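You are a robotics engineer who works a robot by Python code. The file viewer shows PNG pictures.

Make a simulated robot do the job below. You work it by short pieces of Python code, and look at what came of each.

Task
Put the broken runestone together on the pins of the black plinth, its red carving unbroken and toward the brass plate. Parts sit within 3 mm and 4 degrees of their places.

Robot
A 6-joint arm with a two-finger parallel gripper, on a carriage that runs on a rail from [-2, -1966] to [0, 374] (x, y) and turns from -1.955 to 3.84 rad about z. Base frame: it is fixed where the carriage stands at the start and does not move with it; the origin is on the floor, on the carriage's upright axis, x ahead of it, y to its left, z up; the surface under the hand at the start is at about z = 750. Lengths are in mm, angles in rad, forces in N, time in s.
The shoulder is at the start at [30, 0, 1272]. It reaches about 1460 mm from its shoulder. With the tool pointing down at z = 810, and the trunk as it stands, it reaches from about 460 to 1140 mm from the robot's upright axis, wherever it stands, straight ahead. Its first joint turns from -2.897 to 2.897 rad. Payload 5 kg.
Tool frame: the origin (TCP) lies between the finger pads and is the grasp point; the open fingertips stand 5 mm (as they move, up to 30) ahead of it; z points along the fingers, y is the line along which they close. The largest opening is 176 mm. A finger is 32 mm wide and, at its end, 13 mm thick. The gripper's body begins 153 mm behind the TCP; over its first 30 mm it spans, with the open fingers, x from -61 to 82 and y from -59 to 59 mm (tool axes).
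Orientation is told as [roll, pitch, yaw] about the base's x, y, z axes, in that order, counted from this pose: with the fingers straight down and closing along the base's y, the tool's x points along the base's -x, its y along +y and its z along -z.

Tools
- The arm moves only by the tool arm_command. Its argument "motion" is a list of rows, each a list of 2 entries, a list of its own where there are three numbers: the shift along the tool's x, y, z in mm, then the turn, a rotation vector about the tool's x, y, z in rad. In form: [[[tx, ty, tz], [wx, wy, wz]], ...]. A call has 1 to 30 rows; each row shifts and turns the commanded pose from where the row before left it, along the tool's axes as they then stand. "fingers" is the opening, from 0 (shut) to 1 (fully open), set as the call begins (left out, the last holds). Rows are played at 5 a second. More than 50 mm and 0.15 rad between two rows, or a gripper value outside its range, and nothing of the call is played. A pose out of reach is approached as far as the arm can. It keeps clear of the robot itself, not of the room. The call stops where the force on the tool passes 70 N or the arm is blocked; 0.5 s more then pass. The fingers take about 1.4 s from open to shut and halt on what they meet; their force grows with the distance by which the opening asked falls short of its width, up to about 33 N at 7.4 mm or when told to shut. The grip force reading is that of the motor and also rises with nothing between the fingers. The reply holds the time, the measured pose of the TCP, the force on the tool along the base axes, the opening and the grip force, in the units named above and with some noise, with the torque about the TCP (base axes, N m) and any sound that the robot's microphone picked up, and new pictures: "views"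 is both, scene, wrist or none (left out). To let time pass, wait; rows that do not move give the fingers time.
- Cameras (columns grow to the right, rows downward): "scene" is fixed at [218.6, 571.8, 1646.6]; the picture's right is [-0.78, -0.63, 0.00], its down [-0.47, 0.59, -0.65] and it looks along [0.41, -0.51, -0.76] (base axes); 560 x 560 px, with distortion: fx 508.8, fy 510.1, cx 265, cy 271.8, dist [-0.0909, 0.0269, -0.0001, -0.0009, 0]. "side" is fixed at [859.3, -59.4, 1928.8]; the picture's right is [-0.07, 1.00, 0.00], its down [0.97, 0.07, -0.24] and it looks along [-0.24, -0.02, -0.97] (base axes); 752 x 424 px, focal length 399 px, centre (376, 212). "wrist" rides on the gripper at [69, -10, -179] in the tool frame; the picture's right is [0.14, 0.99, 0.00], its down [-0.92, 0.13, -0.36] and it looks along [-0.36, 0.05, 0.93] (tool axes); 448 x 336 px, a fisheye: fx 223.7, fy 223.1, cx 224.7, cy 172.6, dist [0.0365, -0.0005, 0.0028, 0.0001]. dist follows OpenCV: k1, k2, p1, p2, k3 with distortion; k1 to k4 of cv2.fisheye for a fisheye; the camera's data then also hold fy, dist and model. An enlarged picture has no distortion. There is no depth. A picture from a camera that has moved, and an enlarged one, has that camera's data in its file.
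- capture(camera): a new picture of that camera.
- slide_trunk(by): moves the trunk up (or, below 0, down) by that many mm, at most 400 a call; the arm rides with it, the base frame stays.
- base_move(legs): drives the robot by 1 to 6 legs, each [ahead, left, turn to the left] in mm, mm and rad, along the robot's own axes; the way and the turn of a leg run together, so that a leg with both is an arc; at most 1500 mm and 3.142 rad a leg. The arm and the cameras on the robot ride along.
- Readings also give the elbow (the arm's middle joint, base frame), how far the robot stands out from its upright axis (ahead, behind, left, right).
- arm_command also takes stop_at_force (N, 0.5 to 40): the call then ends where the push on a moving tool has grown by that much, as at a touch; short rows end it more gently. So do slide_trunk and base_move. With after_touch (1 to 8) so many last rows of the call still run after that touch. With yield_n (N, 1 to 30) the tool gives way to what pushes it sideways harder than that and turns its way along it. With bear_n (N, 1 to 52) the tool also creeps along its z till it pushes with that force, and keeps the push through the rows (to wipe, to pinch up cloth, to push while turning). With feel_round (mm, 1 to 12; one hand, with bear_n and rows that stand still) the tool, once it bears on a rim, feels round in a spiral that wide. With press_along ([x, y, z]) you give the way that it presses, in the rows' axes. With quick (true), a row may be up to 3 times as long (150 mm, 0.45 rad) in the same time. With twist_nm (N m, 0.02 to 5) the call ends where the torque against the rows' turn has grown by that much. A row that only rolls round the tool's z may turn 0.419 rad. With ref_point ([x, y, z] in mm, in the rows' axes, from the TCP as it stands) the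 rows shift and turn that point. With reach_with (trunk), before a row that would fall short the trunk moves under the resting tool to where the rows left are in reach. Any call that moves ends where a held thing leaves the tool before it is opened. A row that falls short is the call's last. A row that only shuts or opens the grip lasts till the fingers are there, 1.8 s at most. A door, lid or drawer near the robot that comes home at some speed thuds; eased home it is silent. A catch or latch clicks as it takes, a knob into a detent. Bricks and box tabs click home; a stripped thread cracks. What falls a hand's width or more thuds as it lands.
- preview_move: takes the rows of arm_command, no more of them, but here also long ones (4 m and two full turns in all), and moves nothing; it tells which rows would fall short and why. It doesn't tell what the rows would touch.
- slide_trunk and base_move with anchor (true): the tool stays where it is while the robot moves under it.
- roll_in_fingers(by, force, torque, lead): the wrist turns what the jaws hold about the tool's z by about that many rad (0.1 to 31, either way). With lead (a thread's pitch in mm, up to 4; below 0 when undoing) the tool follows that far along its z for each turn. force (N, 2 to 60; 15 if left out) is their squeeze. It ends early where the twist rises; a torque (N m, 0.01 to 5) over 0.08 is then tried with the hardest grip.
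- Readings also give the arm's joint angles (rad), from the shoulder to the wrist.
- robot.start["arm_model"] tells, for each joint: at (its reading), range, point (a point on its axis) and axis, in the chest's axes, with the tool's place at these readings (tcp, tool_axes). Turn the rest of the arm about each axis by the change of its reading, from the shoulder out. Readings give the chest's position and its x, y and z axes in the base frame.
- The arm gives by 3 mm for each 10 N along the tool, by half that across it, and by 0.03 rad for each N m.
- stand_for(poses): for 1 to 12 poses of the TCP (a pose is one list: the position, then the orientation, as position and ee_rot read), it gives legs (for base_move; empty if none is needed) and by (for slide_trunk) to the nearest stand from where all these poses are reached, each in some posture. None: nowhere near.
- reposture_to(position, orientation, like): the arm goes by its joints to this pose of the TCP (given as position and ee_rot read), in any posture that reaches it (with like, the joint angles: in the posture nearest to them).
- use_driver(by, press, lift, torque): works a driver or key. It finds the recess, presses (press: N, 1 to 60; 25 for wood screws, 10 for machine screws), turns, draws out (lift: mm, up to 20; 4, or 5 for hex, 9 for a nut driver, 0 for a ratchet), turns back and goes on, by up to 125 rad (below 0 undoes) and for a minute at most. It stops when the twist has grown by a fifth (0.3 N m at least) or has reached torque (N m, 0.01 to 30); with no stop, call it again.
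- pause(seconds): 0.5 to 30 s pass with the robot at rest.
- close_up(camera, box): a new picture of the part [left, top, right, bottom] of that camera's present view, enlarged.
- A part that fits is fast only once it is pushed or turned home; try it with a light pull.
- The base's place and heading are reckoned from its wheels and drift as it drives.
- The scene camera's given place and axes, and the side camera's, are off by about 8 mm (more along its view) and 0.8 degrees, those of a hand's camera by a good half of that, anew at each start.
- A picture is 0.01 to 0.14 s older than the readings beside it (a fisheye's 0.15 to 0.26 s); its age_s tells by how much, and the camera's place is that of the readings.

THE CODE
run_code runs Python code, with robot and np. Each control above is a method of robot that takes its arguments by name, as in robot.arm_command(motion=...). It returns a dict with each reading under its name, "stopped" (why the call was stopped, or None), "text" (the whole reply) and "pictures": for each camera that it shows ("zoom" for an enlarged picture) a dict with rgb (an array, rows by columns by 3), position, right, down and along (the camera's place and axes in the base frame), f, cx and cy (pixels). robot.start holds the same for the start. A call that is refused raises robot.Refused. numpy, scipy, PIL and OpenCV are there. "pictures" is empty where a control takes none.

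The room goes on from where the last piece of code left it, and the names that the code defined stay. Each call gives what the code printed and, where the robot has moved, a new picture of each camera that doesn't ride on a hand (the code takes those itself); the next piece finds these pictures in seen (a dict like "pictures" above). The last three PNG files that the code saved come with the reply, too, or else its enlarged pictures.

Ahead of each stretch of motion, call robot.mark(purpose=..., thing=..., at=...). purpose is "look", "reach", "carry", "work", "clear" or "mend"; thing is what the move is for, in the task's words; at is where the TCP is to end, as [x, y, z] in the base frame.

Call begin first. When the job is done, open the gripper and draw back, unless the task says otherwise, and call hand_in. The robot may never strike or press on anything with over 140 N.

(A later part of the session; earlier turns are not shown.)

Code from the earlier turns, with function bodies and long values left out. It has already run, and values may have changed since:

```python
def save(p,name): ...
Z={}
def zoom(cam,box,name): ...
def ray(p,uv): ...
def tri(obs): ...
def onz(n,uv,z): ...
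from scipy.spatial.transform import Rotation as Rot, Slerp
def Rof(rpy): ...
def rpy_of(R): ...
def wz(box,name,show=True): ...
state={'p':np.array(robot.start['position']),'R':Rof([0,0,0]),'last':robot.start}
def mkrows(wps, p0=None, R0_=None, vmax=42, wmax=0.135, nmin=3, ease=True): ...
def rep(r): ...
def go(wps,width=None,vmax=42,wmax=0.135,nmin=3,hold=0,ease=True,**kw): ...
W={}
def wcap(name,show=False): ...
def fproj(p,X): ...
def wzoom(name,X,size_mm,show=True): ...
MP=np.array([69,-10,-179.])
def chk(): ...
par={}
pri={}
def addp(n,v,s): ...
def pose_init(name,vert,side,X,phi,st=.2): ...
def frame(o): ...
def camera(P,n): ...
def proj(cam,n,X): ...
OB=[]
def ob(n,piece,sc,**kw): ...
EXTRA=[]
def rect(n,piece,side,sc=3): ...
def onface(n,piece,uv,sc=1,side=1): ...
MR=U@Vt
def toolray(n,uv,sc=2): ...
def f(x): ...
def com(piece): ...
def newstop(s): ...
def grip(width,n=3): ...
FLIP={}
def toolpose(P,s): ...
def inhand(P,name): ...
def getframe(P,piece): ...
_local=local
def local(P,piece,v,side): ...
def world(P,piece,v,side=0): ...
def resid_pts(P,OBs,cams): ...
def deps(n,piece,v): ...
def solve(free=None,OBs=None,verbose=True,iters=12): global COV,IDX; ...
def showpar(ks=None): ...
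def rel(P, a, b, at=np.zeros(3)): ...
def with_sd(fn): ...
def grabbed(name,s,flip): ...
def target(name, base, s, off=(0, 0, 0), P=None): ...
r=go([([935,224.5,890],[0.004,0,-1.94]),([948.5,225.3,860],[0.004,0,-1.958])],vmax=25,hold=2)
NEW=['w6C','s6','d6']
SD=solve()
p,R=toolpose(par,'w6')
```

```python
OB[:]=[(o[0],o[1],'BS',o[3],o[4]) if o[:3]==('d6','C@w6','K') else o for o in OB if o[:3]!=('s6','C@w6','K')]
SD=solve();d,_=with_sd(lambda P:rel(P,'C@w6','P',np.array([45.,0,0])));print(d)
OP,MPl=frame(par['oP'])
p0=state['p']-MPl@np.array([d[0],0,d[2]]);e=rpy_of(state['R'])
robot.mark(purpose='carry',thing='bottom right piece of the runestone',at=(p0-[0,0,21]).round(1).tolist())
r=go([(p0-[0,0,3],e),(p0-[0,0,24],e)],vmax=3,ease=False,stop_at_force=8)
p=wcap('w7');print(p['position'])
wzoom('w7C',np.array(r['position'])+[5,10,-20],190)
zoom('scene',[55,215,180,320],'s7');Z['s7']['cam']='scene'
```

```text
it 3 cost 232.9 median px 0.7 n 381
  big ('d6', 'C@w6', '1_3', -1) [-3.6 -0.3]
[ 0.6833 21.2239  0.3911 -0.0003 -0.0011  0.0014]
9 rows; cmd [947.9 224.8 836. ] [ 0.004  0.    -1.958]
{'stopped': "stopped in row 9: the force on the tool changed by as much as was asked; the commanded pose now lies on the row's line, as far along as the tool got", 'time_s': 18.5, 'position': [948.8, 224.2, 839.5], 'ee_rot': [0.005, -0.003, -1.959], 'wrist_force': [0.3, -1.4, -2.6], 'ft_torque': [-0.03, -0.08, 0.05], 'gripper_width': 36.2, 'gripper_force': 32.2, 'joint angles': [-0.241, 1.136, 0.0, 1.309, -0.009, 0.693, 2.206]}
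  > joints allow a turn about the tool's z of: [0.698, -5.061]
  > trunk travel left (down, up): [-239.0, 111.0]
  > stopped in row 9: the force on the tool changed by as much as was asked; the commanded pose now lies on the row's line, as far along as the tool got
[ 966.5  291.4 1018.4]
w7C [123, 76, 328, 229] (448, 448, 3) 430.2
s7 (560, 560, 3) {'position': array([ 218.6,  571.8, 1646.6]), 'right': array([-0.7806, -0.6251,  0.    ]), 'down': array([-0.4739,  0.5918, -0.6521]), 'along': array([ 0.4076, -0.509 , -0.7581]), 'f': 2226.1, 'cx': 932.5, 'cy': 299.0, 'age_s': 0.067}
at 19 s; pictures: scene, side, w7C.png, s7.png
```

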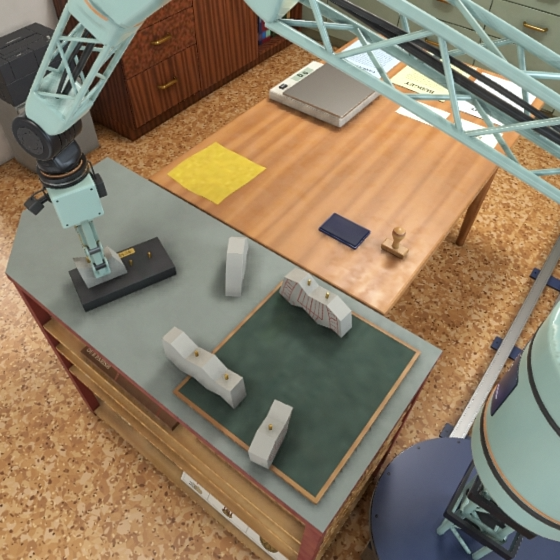

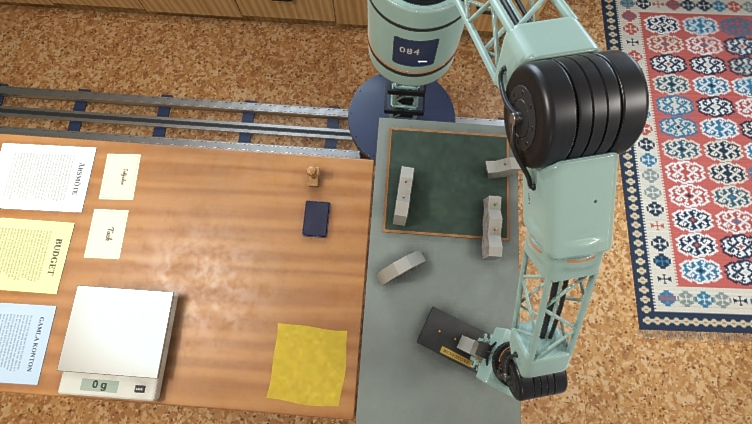

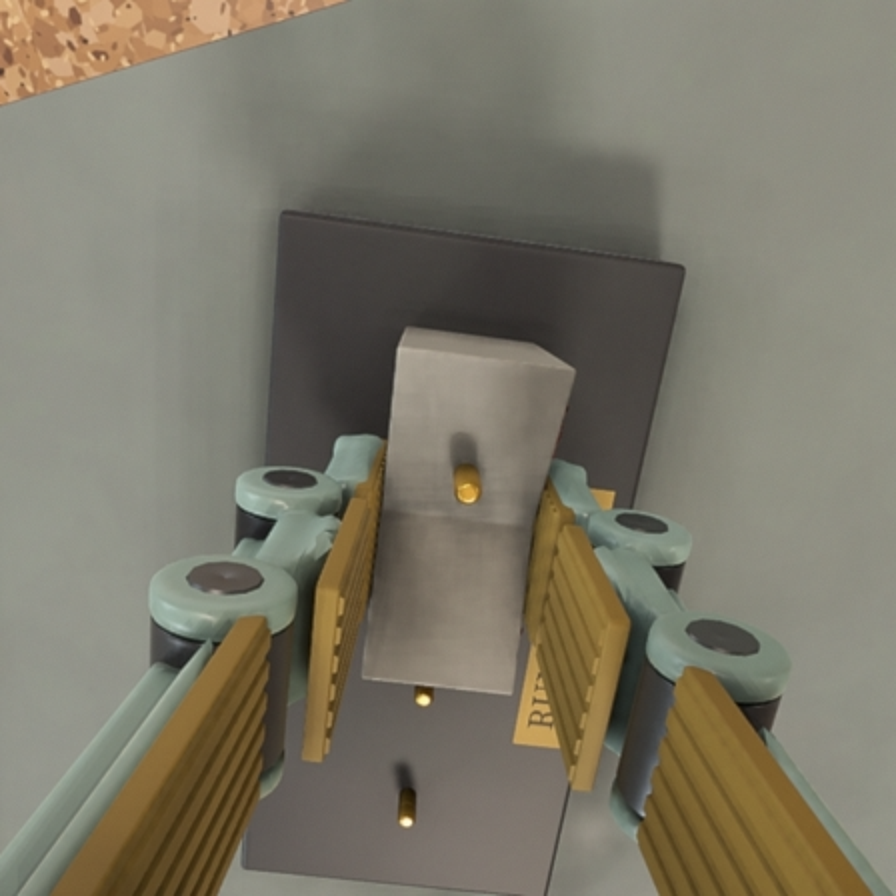

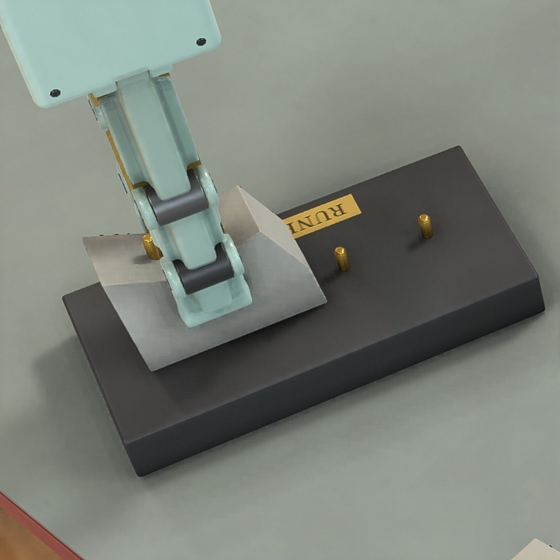

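```python
state['p']=np.array([947.9,224.8,838.3]);state['R']=Rof([0.004,0,-1.958])
newstop('w7')
ob('w7C','C@w7',2,b1_5=(397,345),f1_5=(575,368),b1_3=(362,678),f1_3=(512,694),pC=(468,492),bBR=(407,327),fBR=(533,343))
ob('w7C','P',2,c4=(282,211),c1=(685,266),c3=(241,868),P4=(406,821),P3=(423,700),q2=(616,491),q4=(513,743))
ob('s7','C@w7',1,bBR=(153,371),bBS=(327,301),b1_5=(105,285),f1_5=(82,237),f1_3=(239,185))
NEW=['w7C','s7'];SD=solve();print(with_sd(lambda P:rel(P,'C@w7','P',np.array([45.,0,0]))))
def grasp_pose(name,a,h,flip):
    O,M=frame(par['o'+name]);N=np.c_[[flip,0,0],[0,0,-1],[0,flip,0]]
    return O+M@np.array([a,h,0]),M@N.T
OFF=np.array([-0.6,1.0,-0.2])
pD,RD=grasp_pose('D',-45.3,62.5,-1);eD=rpy_of(RD);print(pD,eD)
e=[0.004,0,-1.958]
wps=[([947.9,224.8,885],e),([905,232,918],[0,0,-1.91]),([480,285,920],[0,0,eD[2]-.04]),(pD+OFF+[0,0,75],[0,0,eD[2]])]
rows,_,_=mkrows(wps);print(len(rows),robot.preview_move(motion=rows+[[[0,0,75],[0,0,0]]])['text'])
robot.mark(purpose='clear',thing='bottom right piece of the runestone',at=[947.9,224.8,885])
r=grip(50,1)
```

```text
it 3 cost 238.3 median px 0.67 n 400
(array([-0.375 ,  1.3203, -0.4413,  0.0021,  0.0023, -0.0025]), array([0.2206, 0.3979, 0.2187, 0.0036, 0.002 , 0.0035]))
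[422.6672 291.5431 819.7798] [-0.0019  0.0038 -1.3614]
17 every row is in reach
{'stopped': None, 'time_s': 19.1, 'position': [947.3, 224.6, 839.8], 'ee_rot': [0.005, -0.002, -1.959], 'wrist_force': [-0.2, 0.6, -0.2], 'ft_torque': [0.05, -0.04, -0.01], 'gripper_width': 49.3, 'gripper_force': 0.2, 'joint angles': [-0.243, 1.134, 0.0, 1.314, -0.009, 0.691, 2.206]}
  > mean force: [0.68, -0.13, -0.85]
  > joints allow a turn about the tool's z of: [0.698, -5.061]
  > trunk travel left (down, up): [-239.0, 111.0]
at 19 s; pictures: scene, side
```

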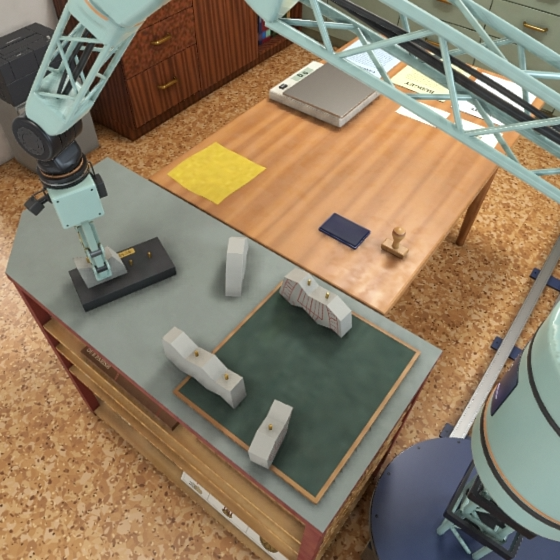

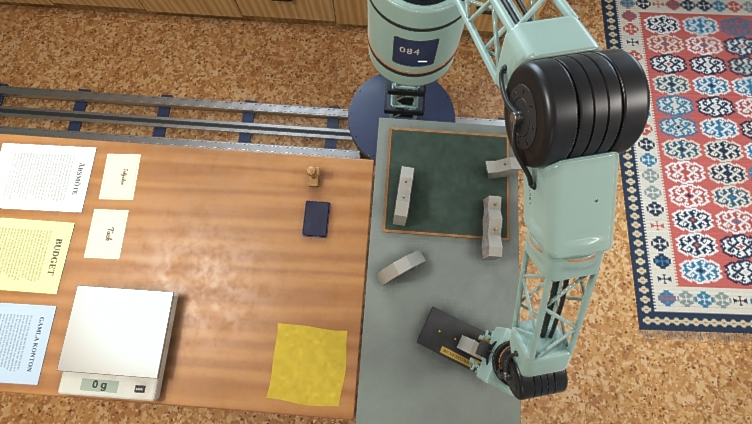

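```python
r=go([([947.9,224.8,885],e)],vmax=25,ease=False,nmin=2) if False else None
g=pD+OFF
wps=[([947.9,224.8,882],e),([905,232,918],[0,0,-1.91]),([470,286,920],[0,0,eD[2]-.03]),(g+[0,0,65],[0,0,eD[2]]),(g,[0,0,eD[2]])]
robot.mark(purpose='reach',thing='bottom left piece of the runestone',at=g.round(1).tolist())
r=go(wps,width=54,vmax=33,hold=1)
p=wcap('w8');print(p['position'])
wzoom('w8D',g+[0,0,-5],125)
zoom('scene',[55,215,180,320],'s8');Z['s8']['cam']='scene'
zoom('side',[395,300,535,385],'d8');Z['d8']['cam']='side'
```

```text
24 rows; cmd [422.1 292.5 819.6] [ 0.      0.     -1.3614]
{'stopped': None, 'time_s': 24.3, 'position': [421.2, 293.3, 823.9], 'ee_rot': [-0.001, 0.001, -1.362], 'wrist_force': [0.1, -0.5, 0.8], 'ft_torque': [0.0, -0.02, -0.02], 'gripper_width': 53.5, 'gripper_force': 0.0, 'joint angles': [-0.642, 0.929, 0.0, 2.431, -0.002, -0.218, 2.005]}
  > joints allow a turn about the tool's z of: [1.047, -5.061]
  > trunk travel left (down, up): [-239.0, 111.0]
[ 398.1  358.1 1002.4]
w8D [154, 116, 294, 221] (448, 448, 3) 681.0
s8 (560, 560, 3) {'position': array([ 218.6,  571.8, 1646.6]), 'right': array([-0.7806, -0.6251,  0.    ]), 'down': array([-0.4739,  0.5918, -0.6521]), 'along': array([ 0.4076, -0.509 , -0.7581]), 'f': 2226.1, 'cx': 932.5, 'cy': 299.0, 'age_s': 0.111}
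d8 (424, 752, 3) {'position': array([ 859.3,  -59.4, 1928.8]), 'right': array([-0.0731,  0.9973,  0.    ]), 'down': array([ 0.9692,  0.071 , -0.236 ]), 'along': array([-0.2354, -0.0172, -0.9717]), 'f': 1989.3, 'cx': -68.0, 'cy': -439.0, 'age_s': 0.091}
at 24 s; pictures: scene, side, w8D.png, s8.png, d8.png
```

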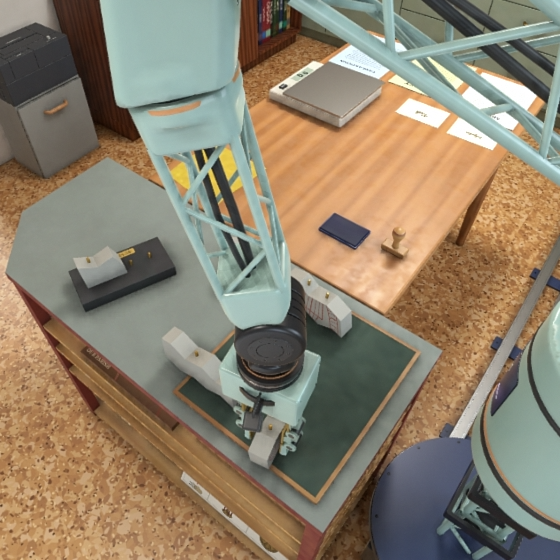

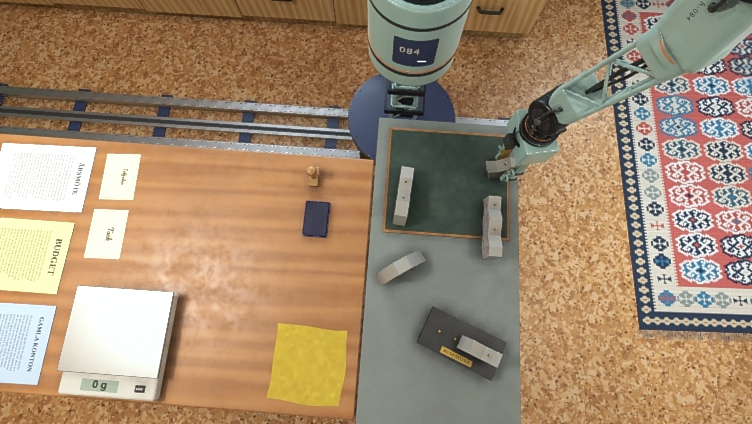

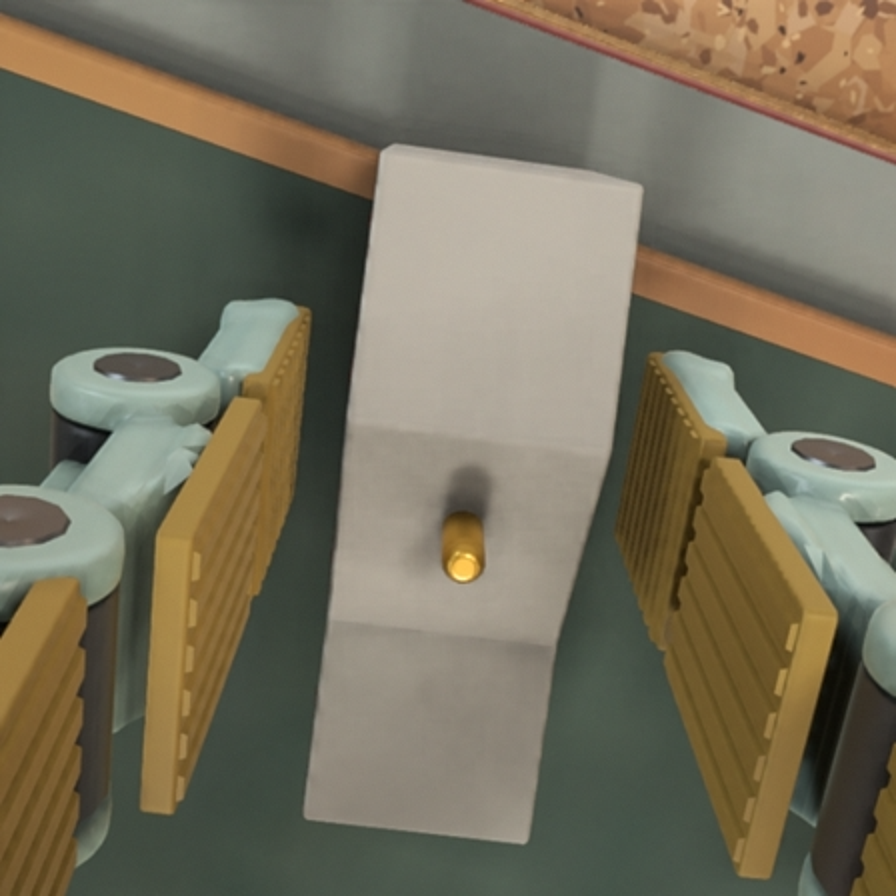

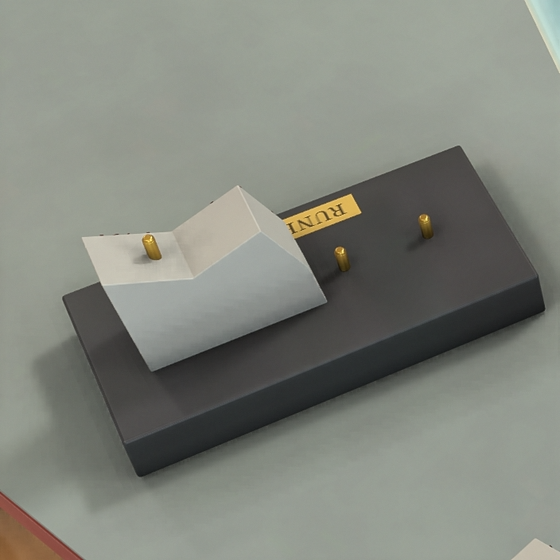

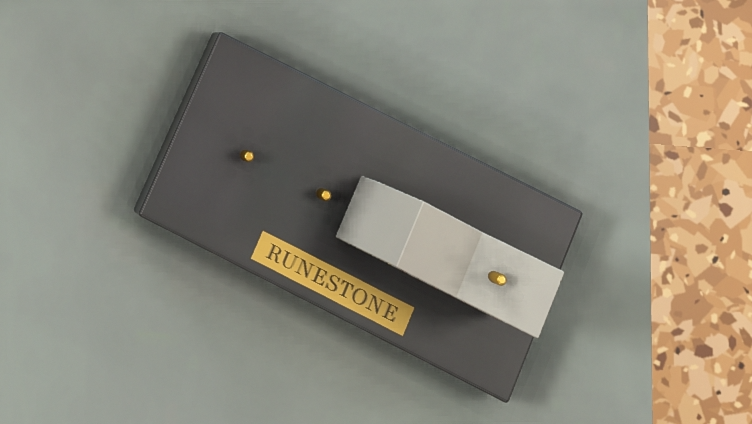

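```python
newstop('w8')
ob('w8D','D',2,b1_0=(380,152),f1_0=(643,186),b1_1=(347,425),f1_1=(611,457),b1_2=(328,620),f1_2=(555,645),b1_3=(304,819),f1_3=(528,844),pD=(463,567),bBL=(393,144))
def placed(name,new,like='P'): addp('o'+new,par['o'+like].copy(),[5,5,5,.05,.05,.05])
placed('C','Cp')
ob('s8','Cp',1,bBR=(153,371),bBS=(327,301),b1_5=(105,285),f1_5=(82,237),f1_3=(239,185),b1_3=(261,232),b1_4=(192,279),f1_4=(171,232),pC=(149,239))
ob('d8','Cp',1,bBS=(362,176),fBS=(336,236),b1_3=(423,201),f1_3=(396,267),b1_4=(483,232),f1_4=(456,297),b1_5=(564,271),f1_5=(538,337),pC=(501,280))
NEW=['w8D','s8','d8'];SD=solve();print('C on plinth',*with_sd(lambda P:rel(P,'Cp','P',np.array([45.,0,0]))))
def centring(name,s):
    p,R=toolpose(par,s);O,M=frame(par['o'+name]);print('TCP in piece (a,h,n)',(M.T@(p-O)).round(1),'tool y',(M.T@R[:,1]).round(4),'tool z',(M.T@R[:,2]).round(4),'model tool',p.round(1),rpy_of(R))
centring('D','w8')
```

```text
it 3 cost 268.4 median px 0.69 n 428
  big ('w8D', 'D', '1_0', -1) [129.2  17.1]
  big ('w8D', 'D', '1_0', 1) [-130.8  -17.3]
  big ('w8D', 'D', '1_1', -1) [130.7  10.7]
  big ('w8D', 'D', '1_1', 1) [-131.2  -21.6]
  big ('w8D', 'D', '1_2', -1) [113.1  11.1]
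  big ('w8D', 'D', '1_2', 1) [-113.1  -14.6]
  big ('w8D', 'D', '1_3', -1) [111.3  10.6]
  big ('w8D', 'D', '1_3', 1) [-111.7  -14. ]
  big ('w8D', 'D', 'BL', -1) [97.7 13.6]
C on plinth [-0.2897  1.4187 -0.5276 -0.0023 -0.0006 -0.0056] [0.2608 0.3681 0.3158 0.0054 0.0035 0.0045]
TCP in piece (a,h,n) [-46.5  66.5  -0.7] tool y [-0.0014  0.0048 -1.    ] tool z [ 0.0051 -1.     -0.0049] model tool [423.  292.8 823.6] [ 0.0029 -0.0011 -1.3599]
at 24 s; pictures: none, as the robot has not moved
```

```python
OB[:]=[(o[0],o[1],o[2],-o[3],o[4]) if o[0]=='w8D' else o for o in OB]
SD=solve();centring('D','w8')
r=grip(20,2)
p=wcap('w9');print(p['position'])
wzoom('w9D',g+[0,0,-2],125)
```

```text
it 11 cost 255.9 median px 0.68 n 428
  big ('sD', 'D', '1_1', -1) [ 3.2 -3.4]
  big ('w3D', 'D', '1_0', -1) [ 3.9 -1.1]
TCP in piece (a,h,n) [-46.3  65.1  -0.7] tool y [-0.0017  0.0032 -1.    ] tool z [ 0.0072 -1.     -0.0032] model tool [423.  292.7 822.5] [ 0.0017 -0.002  -1.3595]
{'stopped': None, 'time_s': 25.3, 'position': [421.1, 293.3, 823.8], 'ee_rot': [-0.001, 0.001, -1.362], 'wrist_force': [-0.4, -0.9, 0.1], 'ft_torque': [0.01, -0.03, -0.02], 'gripper_width': 36.1, 'gripper_force': 33.1, 'joint angles': [-0.642, 0.929, 0.0, 2.433, -0.002, -0.22, 2.005]}
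  > mean force: [-0.27, 0.13, 0.27]
  > joints allow a turn about the tool's z of: [1.047, -5.061]
  > trunk travel left (down, up): [-239.0, 111.0]
[ 398.   358.1 1002.4]
w9D [153, 117, 295, 223] (448, 448, 3) 671.3
at 25 s; pictures: scene, side, w9D.png
```

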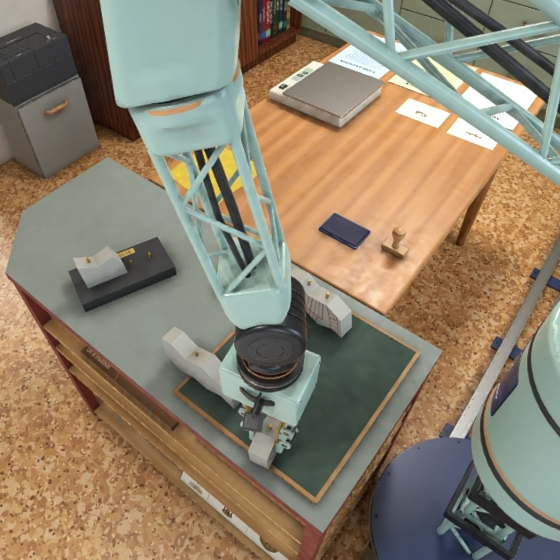

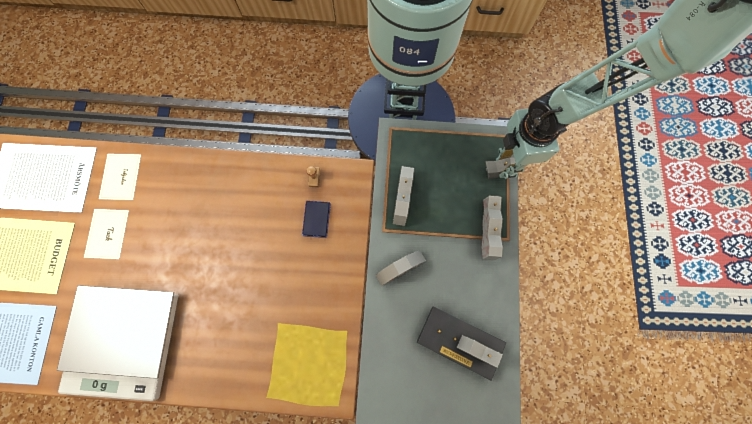

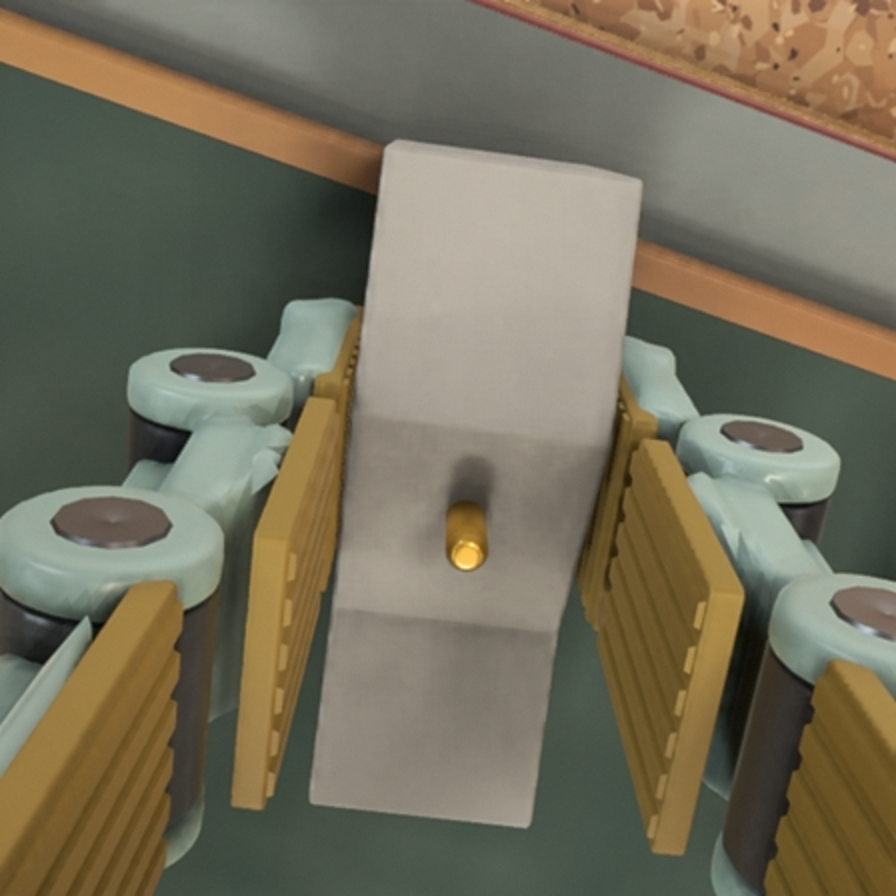

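```python
state['p']=state['p']+[0,0,3.7]
newstop('w9');grabbed('D','w9',-1)
def same(a,b): EXTRA.append(lambda P:(P['s'+a]-P['s'+b])/np.array([.3]*3+[.001]*3))
same('w8','w9')
ob('w9D','D@w9',2,f1_0=(384,148),b1_0=(643,181),f1_1=(353,416),b1_1=(612,447),f1_2=(334,609),b1_2=(558,633),f1_3=(310,803),b1_3=(531,828),pD=(467,555),fBL=(396,140))
NEW=['w9D'];SD=solve();showpar(['hD'])
pT,RT=target('D','P','w9',off=(-0.3,1.0,-0.3));eT=rpy_of(RT);print(pT,eT)
OP,MPl=frame(par['oP']);EA,EN=MPl[:,0],MPl[:,2]
s0=state['p'].copy();hov=pT+OFF+[0,0,24]-1.5*EA
wps=[(s0+[0,0,65],[0,0,eD[2]]),([455,288,932],[0,0,eD[2]+.15]),(pT-EA*12-EN*25+[0,0,92],[eT[0],eT[1],eT[2]-.06]),(hov-EA*3+[0,0,30],eT),(hov,eT)]
rows,_,_=mkrows(wps,vmax=30,wmax=.14);print(len(rows),robot.preview_move(motion=rows)['text'])
robot.mark(purpose='carry',thing='bottom left piece of the runestone',at=(pT+OFF).round(1).tolist())
r=go(wps,vmax=30,wmax=.14,hold=1)
p=wcap('w10');print(p['position'])
wzoom('w10D',np.array(r['position'])+[0,0,-20],200)
zoom('scene',[55,200,180,320],'s10');Z['s10']['cam']='scene'
zoom('side',[395,300,535,385],'d10');Z['d10']['cam']='side'
```

```text
it 3 cost 259.6 median px 0.68 n 438
  big ('sD', 'D', '1_1', -1) [ 3.4 -4.3]
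  big ('w3D', 'D', '1_0', -1) [ 3.9 -1. ]
hD [-45.9369  -0.2201  65.6682  -0.0021   0.0007  -0.0068] [0.5968 0.5572 1.3773 0.0038 0.0027 0.0047]
[915.2879 139.885  844.0722] [ 0.0014 -0.0068  1.1857]
26 every row is in reach
27 rows; cmd [914.1 139.5 867.9] [ 0.0014 -0.0068  1.1857]
{'stopped': None, 'time_s': 31.2, 'position': [914.2, 138.1, 867.0], 'ee_rot': [0.0, -0.005, 1.187], 'wrist_force': [0.5, 0.0, -3.3], 'ft_torque': [0.02, -0.02, 0.0], 'gripper_width': 36.1, 'gripper_force': 32.8, 'joint angles': [-0.154, 1.047, 0.0, 1.478, 0.009, 0.614, -1.042]}
  > joints allow a turn about the tool's z of: [4.014, -1.92]
  > trunk travel left (down, up): [-239.0, 111.0]
[ 896.6   70.1 1045.7]
w10D [117, 84, 329, 243] (448, 448, 3) 418.0
s10 (560, 560, 3) {'position': array([ 218.6,  571.8, 1646.6]), 'right': array([-0.7806, -0.6251,  0.    ]), 'down': array([-0.4739,  0.5918, -0.6521]), 'along': array([ 0.4076, -0.509 , -0.7581]), 'f': 2223.0, 'cx': 931.9, 'cy': 332.3, 'age_s': 0.092}
d10 (424, 752, 3) {'position': array([ 859.3,  -59.4, 1928.8]), 'right': array([-0.0731,  0.9973,  0.    ]), 'down': array([ 0.9692,  0.071 , -0.236 ]), 'along': array([-0.2354, -0.0172, -0.9717]), 'f': 1989.3, 'cx': -68.0, 'cy': -439.0, 'age_s': 0.072}
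at 31 s; pictures: scene, side, w10D.png, s10.png, d10.png
```

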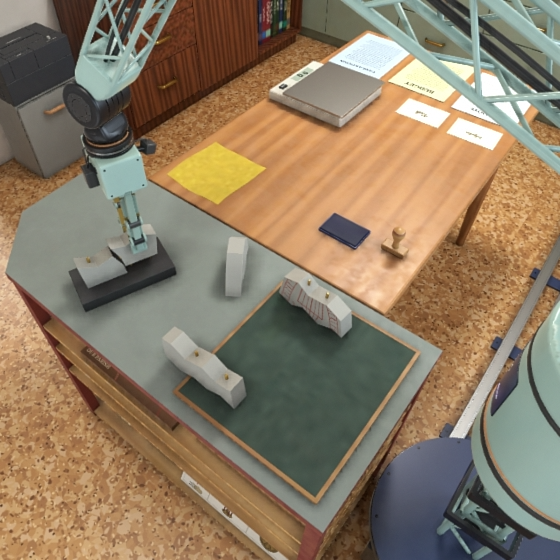

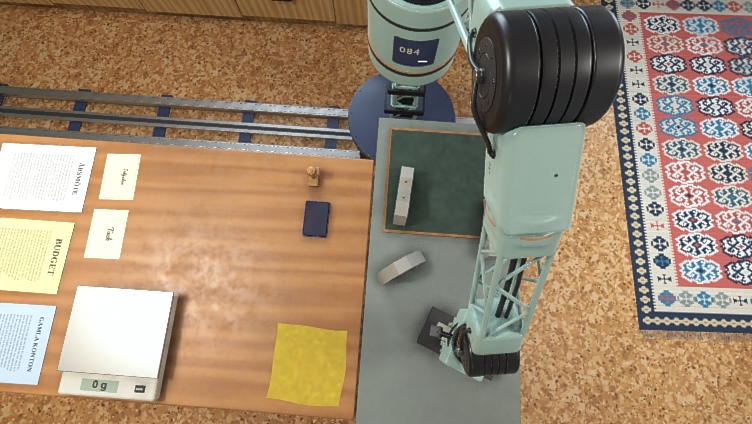

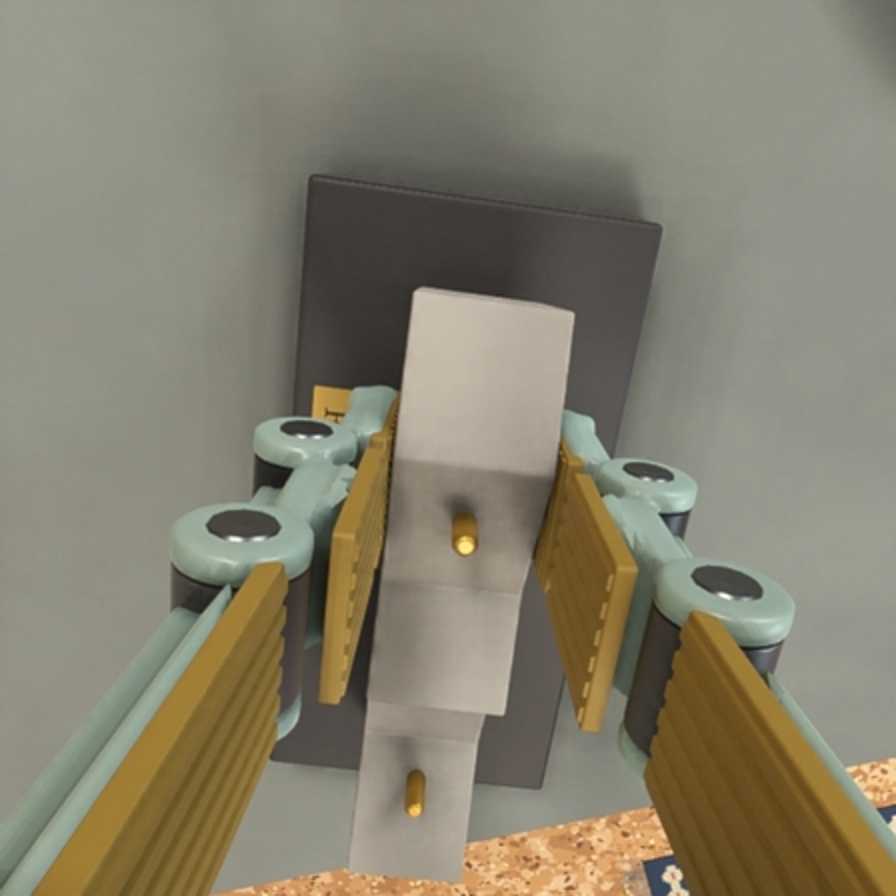

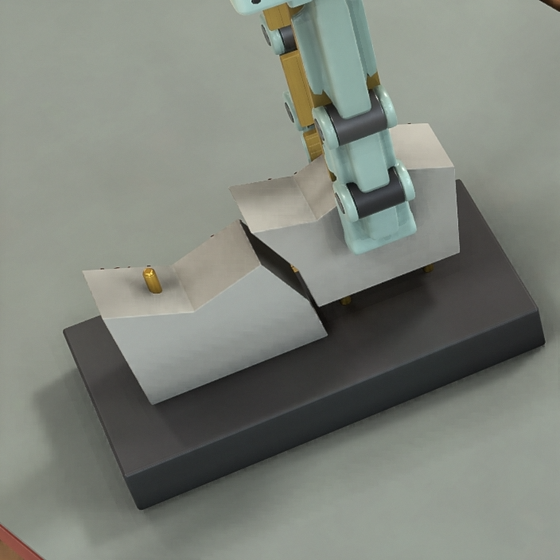

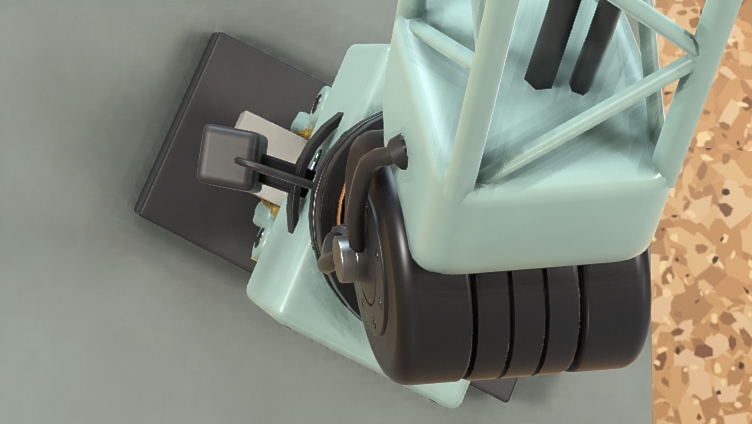

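```python
newstop('w10')
ob('w10D','D@w10',2,f1_0=(413,292),b1_0=(574,313),f1_1=(394,459),b1_1=(555,478),f1_2=(382,579),b1_2=(521,594),f1_3=(367,700),b1_3=(505,715),pD=(465,545))
ob('w10D','P',2,c2=(310,175),c3=(662,225),c1=(271,760),c4=(541,789),q3=(315,385))
ob('w10D','Cp',2,pC=(415,811),f1_5=(348,872),b1_5=(462,881),f1_4=(364,730),b1_4=(479,742))
ob('s10','D@w10',1,bBS=(319,307),bBL=(460,253),b1_0=(455,167),f1_0=(429,124),b1_3=(251,232),f1_3=(229,186),b1_2=(316,222),f1_2=(293,176))
ob('s10','Cp',1,bBR=(153,405),bBS=(327,335),b1_5=(105,318),f1_5=(82,271),pC=(149,272))
ob('d10','D@w10',1,b1_0=(245,110))
NEW=['w10D','s10','d10'];SD=solve();showpar(['hD','sw10'])
at=np.array([-46.,0,0])
print('D on plinth',*with_sd(lambda P:rel(P,'D@w10','P',at)));print('D on C',*with_sd(lambda P:rel(P,'D@w10','Cp',at)));print('C on plinth',*with_sd(lambda P:rel(P,'Cp','P',-at)))
p,R=toolpose(par,'w10');print(p,rpy_of(R))
```

```text
it 8 cost 274.3 median px 0.66 n 471
  big ('sD', 'D', '1_1', -1) [ 3.4 -4.5]
  big ('w3D', 'D', '1_0', -1) [ 4.  -0.9]
hD [-46.2481  -0.3507  65.7417  -0.0017   0.0001  -0.003 ] [0.5296 0.5075 1.3549 0.0033 0.0023 0.0039]
sw10 [ 0.7707  0.1523  0.1661  0.0032 -0.0024 -0.0003] [0.7891 0.8121 0.5916 0.0021 0.0022 0.0016]
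D on plinth [-0.0935 23.971  -1.0833  0.0015  0.0007  0.007 ] [0.202  0.3768 0.2634 0.004  0.002  0.004 ]
D on C [-0.0506 22.5483 -0.6974  0.0026 -0.0011  0.0095] [0.2438 0.4126 0.3584 0.0057 0.0035 0.0045]
C on plinth [-0.0977  1.1964 -0.5246 -0.0011  0.0018 -0.0025] [0.2063 0.3185 0.2814 0.0048 0.0032 0.0038]
[914.159  139.7423 867.565 ] [ 0.0026 -0.0096  1.1869]
at 31 s; pictures: none, as the robot has not moved
```

```python
def lower(piece,base,at,shift,rot,depth,force=8):
    # shift (a,n) and small turn (about a,h,n of the base) about the point 'at' of the held piece, then straight down
    Ob,Mb=getframe(par,base);Oh,Mh=getframe(par,piece);pt,Rt=toolpose(par,piece.split('@')[1])
    dR=Rot.from_rotvec(Mb@np.array(rot,float)).as_matrix();c=Oh+Mh@at
    p0=state['p']+(dR@(pt-c)-(pt-c))+Mb@np.array([shift[0],0,shift[1]]);R=dR@state['R'];e=rpy_of(R)
    r=go([(p0-[0,0,3],e),(p0-[0,0,depth],e)],vmax=3,ease=False,stop_at_force=force)
    if r['stopped']: state['p']=np.array([p0[0],p0[1],r['position'][2]]);state['R']=R
    return r
robot.mark(purpose='carry',thing='bottom left piece of the runestone',at=(state['p']-[0,0,23]).round(1).tolist())
r=lower('D@w10','P',at,(-0.2,0.7),(0,0,-0.004),26.5)
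p=wcap('w11');print(p['position'])
wzoom('w11D',np.array(r['position'])+[0,0,-20],200)
zoom('scene',[55,200,180,320],'s11');Z['s11']['cam']='scene'
```

```text
9 rows; cmd [914.8 139.3 841.4] [ 0.0014 -0.0028  1.1857]
{'stopped': "stopped in row 9: the force on the tool changed by as much as was asked; the commanded pose now lies on the row's line, as far along as the tool got", 'time_s': 33.5, 'position': [915.8, 138.8, 844.5], 'ee_rot': [0.0, -0.005, 1.187], 'wrist_force': [-0.3, -0.6, -2.1], 'ft_torque': [-0.02, 0.04, 0.0], 'gripper_width': 36.1, 'gripper_force': 32.3, 'joint angles': [-0.154, 1.075, 0.0, 1.466, 0.01, 0.599, -1.042]}
  > joints allow a turn about the tool's z of: [4.014, -1.92]
  > trunk travel left (down, up): [-239.0, 111.0]
  > stopped in row 9: the force on the tool changed by as much as was asked; the commanded pose now lies on the row's line, as far along as the tool got
[ 898.4   70.  1024.3]
w11D [118, 85, 329, 243] (448, 448, 3) 421.1
s11 (560, 560, 3) {'position': array([ 218.6,  571.8, 1646.6]), 'right': array([-0.7806, -0.6251,  0.    ]), 'down': array([-0.4739,  0.5918, -0.6521]), 'along': array([ 0.4076, -0.509 , -0.7581]), 'f': 2223.0, 'cx': 931.9, 'cy': 332.3, 'age_s': 0.108}
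at 34 s; pictures: scene, side, w11D.png, s11.png
```

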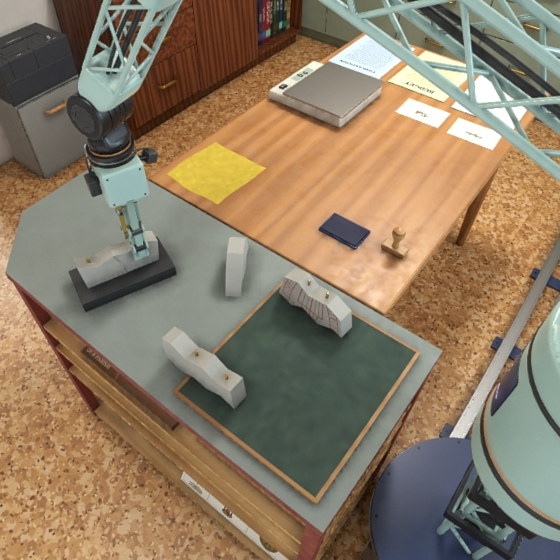

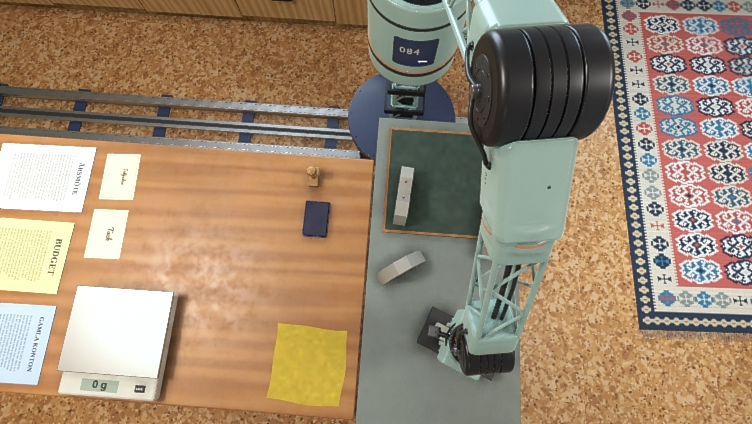

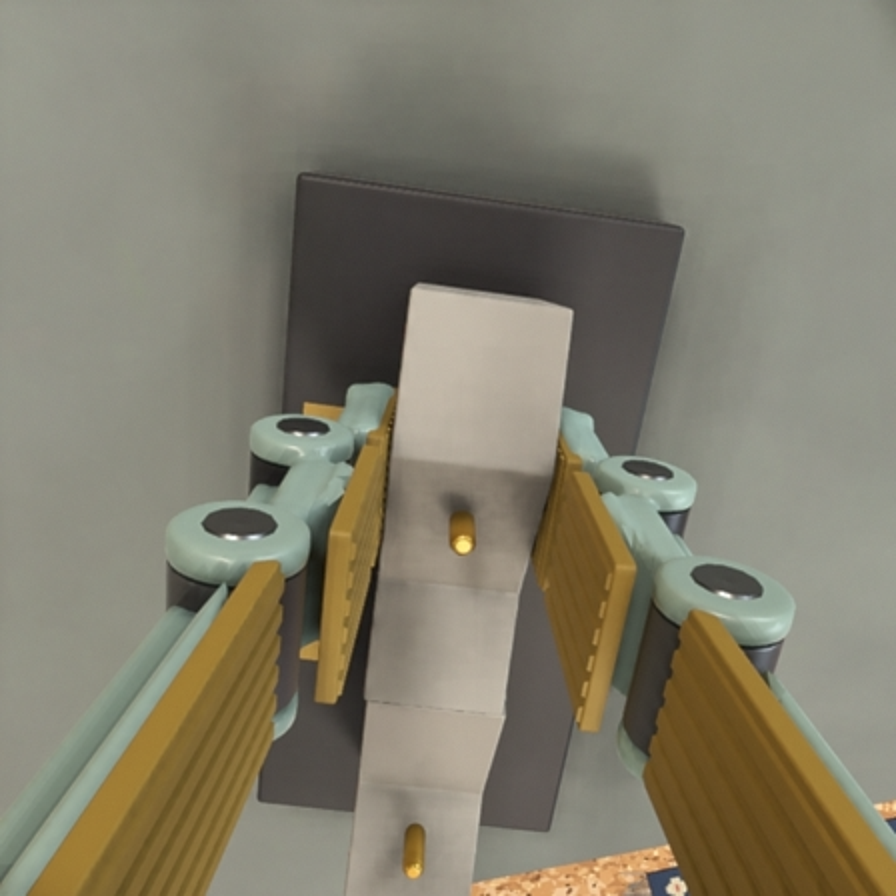

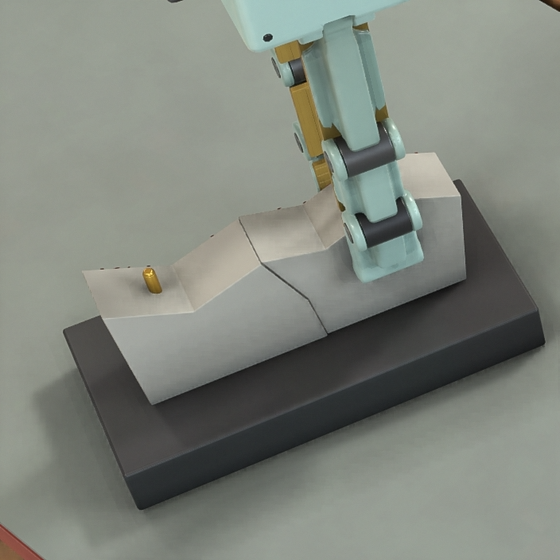

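```python
state['p'][2]=846.2
s0=state['p'].copy();e=rpy_of(state['R'])
robot.mark(purpose='clear',thing='bottom left piece of the runestone',at=(s0+[0,0,50]).round(1).tolist())
r=grip(54,1)
pB,RB=grasp_pose('B',4.8,117.5,-1);eB=rpy_of(RB);print(pB,eB)
g=pB+OFF;up=-RB[:,2]
wps=[(s0+[0,0,42],e),(s0+[-35,14,68],[0,0,e[2]-.15]),(g+up*92+[35,-14,0],[eB[0],eB[1],eB[2]+.08]),(g+up*55,eB),(g,eB)]
robot.mark(purpose='reach',thing='second-row piece of the runestone',at=g.round(1).tolist())
r=go(wps,width=54,vmax=30,hold=1)
p=wcap('w12');print(p['position'])
wzoom('w12B',g+[-10,0,-2],190)
zoom('scene',[55,200,180,320],'s12');Z['s12']['cam']='scene'
zoom('side',[395,300,535,385],'d12');Z['d12']['cam']='side'
```

```text
{'stopped': None, 'time_s': 34.3, 'position': [915.8, 138.8, 844.6], 'ee_rot': [0.0, -0.005, 1.187], 'wrist_force': [0.0, 0.4, -0.7], 'ft_torque': [-0.02, 0.02, 0.02], 'gripper_width': 53.7, 'gripper_force': 0.0, 'joint angles': [-0.154, 1.075, 0.0, 1.466, 0.01, 0.599, -1.042]}
  > mean force: [0.02, -0.38, -0.58]
  > joints allow a turn about the tool's z of: [4.014, -1.92]
  > trunk travel left (down, up): [-239.0, 111.0]
[613.9747 259.0067 816.7021] [-0.0007  0.0199 -0.0022]
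18 rows; cmd [613.4 260.  816.5] [-0.0007  0.0199 -0.0022]
{'stopped': None, 'time_s': 38.2, 'position': [614.5, 262.1, 815.8], 'ee_rot': [-0.002, 0.018, -0.001], 'wrist_force': [-0.7, -0.2, -1.0], 'ft_torque': [0.0, -0.05, -0.01], 'gripper_width': 53.7, 'gripper_force': 0.1, 'joint angles': [-0.417, 0.953, 0.0, 2.093, 0.049, 0.113, 0.368]}
  > joints allow a turn about the tool's z of: [2.618, -3.316]
  > trunk travel left (down, up): [-239.0, 111.0]
[548.5 251.7 995.5]
w12B [112, 76, 337, 244] (448, 448, 3) 386.1
s12 (560, 560, 3) {'position': array([ 218.6,  571.8, 1646.6]), 'right': array([-0.7806, -0.6251,  0.    ]), 'down': array([-0.4739,  0.5918, -0.6521]), 'along': array([ 0.4076, -0.509 , -0.7581]), 'f': 2223.0, 'cx': 931.9, 'cy': 332.3, 'age_s': 0.072}
d12 (424, 752, 3) {'position': array([ 859.3,  -59.4, 1928.8]), 'right': array([-0.0731,  0.9973,  0.    ]), 'down': array([ 0.9692,  0.071 , -0.236 ]), 'along': array([-0.2354, -0.0172, -0.9717]), 'f': 1989.3, 'cx': -68.0, 'cy': -439.0, 'age_s': 0.119}
at 38 s; pictures: scene, side, w12B.png, s12.png, d12.png
```

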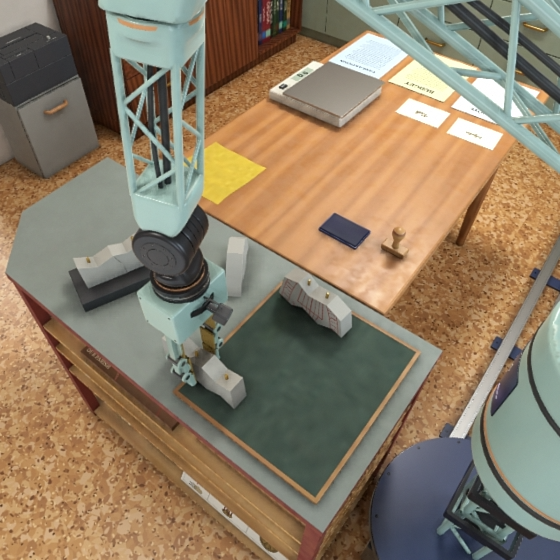

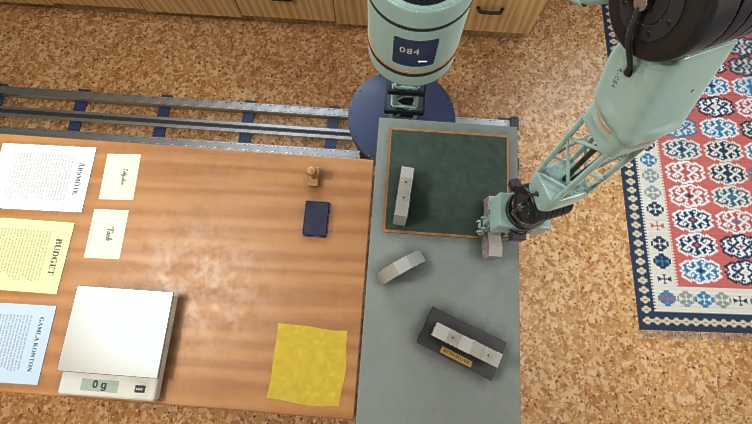

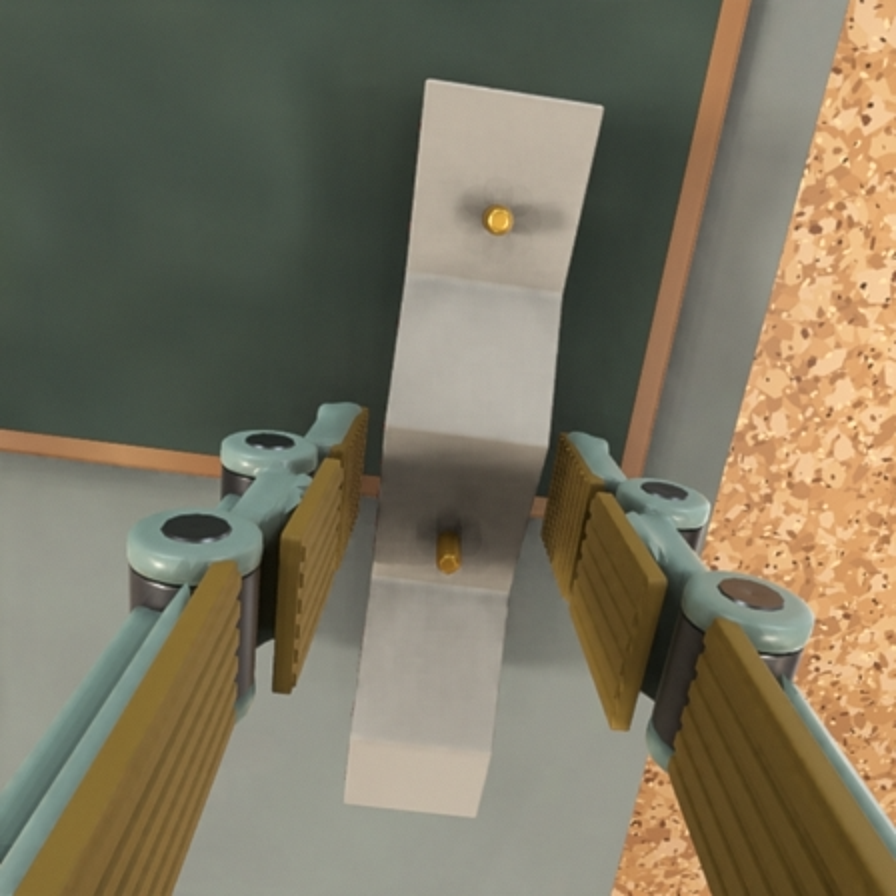

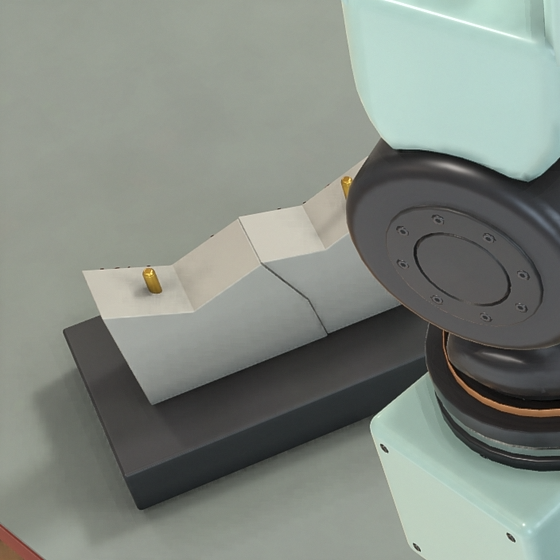

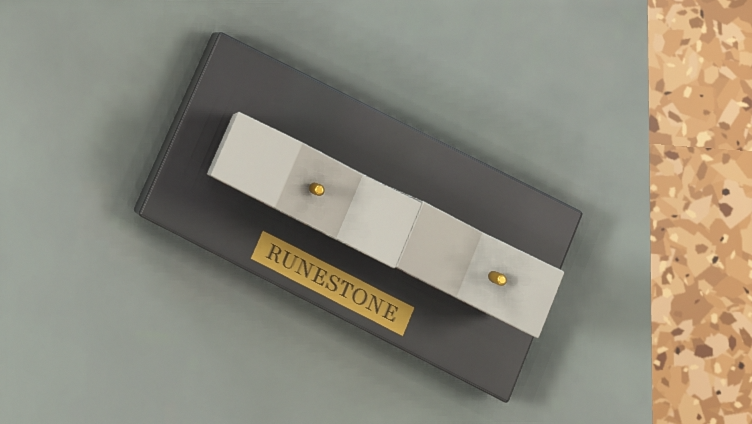

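```python
newstop('w12');placed('D','Dp')
ob('w12B','B',2,f2_0=(426,79),b2_0=(604,105),f2_1=(406,272),b2_1=(563,293),f2_2=(385,426),b2_2=(549,446),f2_3=(372,576),b2_3=(509,593),f2_4=(350,738),b2_4=(491,753),f2_5=(345,803),b2_5=(476,817),pB0=(499,220),pB1=(449,564))
ob('d12','Dp',1,b1_0=(239,112),f1_0=(211,174),b1_1=(302,142),f1_1=(274,208),b1_2=(363,175),f1_2=(337,239),b1_3=(422,201),f1_3=(395,267),pD=(318,189))
ob('s12','Dp',1,pD=(346,180),b1_2=(326,249),f1_2=(303,205),bBS=(329,334))
NEW=['w12B','d12','s12'];SD=solve();centring('B','w12')
print('D on plinth',*with_sd(lambda P:rel(P,'Dp','P',at)));print('C on plinth',*with_sd(lambda P:rel(P,'Cp','P',-at)))
```

```text
it 5 cost 287.2 median px 0.66 n 498
  big ('sD', 'D', '1_1', -1) [ 3.3 -4.4]
  big ('w3D', 'D', '1_0', -1) [ 4.  -0.9]
TCP in piece (a,h,n) [  6.1 116.2  -2.2] tool y [-0.0025 -0.0001 -1.    ] tool z [ 0.0033 -1.      0.0001] model tool [615.2 261.3 815.2] [-0.0008  0.0167  0.0004]
D on plinth [-0.6199  1.8773 -0.5843  0.0151  0.0032 -0.0013] [0.3785 0.4598 0.6246 0.0093 0.0034 0.0066]
C on plinth [-0.0626  1.1667 -0.5141 -0.0011  0.0018 -0.0021] [0.2054 0.3181 0.2816 0.0048 0.0032 0.0038]
at 38 s; pictures: none, as the robot has not moved
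```

```python
r=go([(state['p']+[-0.5,-2.0,0],rpy_of(state['R']))],nmin=1,ease=False,hold=1,width=42)
r=grip(20,2)
p=wcap('w13');print(p['position'])
wzoom('w13B',g+[-10,0,-2],190)
```

```text
2 rows; cmd [612.9 258.  816.5] [-0.0007  0.0199 -0.0022]
{'stopped': None, 'time_s': 38.8, 'position': [613.7, 259.9, 815.8], 'ee_rot': [-0.002, 0.018, -0.001], 'wrist_force': [-0.5, 0.1, -0.3], 'ft_torque': [0.02, -0.01, 0.02], 'gripper_width': 41.7, 'gripper_force': 0.0, 'joint angles': [-0.415, 0.951, 0.0, 2.096, 0.052, 0.11, 0.363]}
  > joints allow a turn about the tool's z of: [2.618, -3.316]
  > trunk travel left (down, up): [-239.0, 111.0]
{'stopped': None, 'time_s': 39.5, 'position': [613.8, 259.9, 815.9], 'ee_rot': [-0.002, 0.018, -0.001], 'wrist_force': [-1.4, 1.5, 0.7], 'ft_torque': [0.14, -0.01, 0.05], 'gripper_width': 36.1, 'gripper_force': 32.9, 'joint angles': [-0.415, 0.951, 0.0, 2.096, 0.052, 0.11, 0.361]}
  > mean force: [-0.1, -0.13, -0.17]
  > joints allow a turn about the tool's z of: [2.618, -3.316]
  > trunk travel left (down, up): [-239.0, 111.0]
[548.6 248.9 995.7]
w13B [116, 75, 340, 244] (448, 448, 3) 387.5
at 40 s; pictures: scene, side, w13B.png
```

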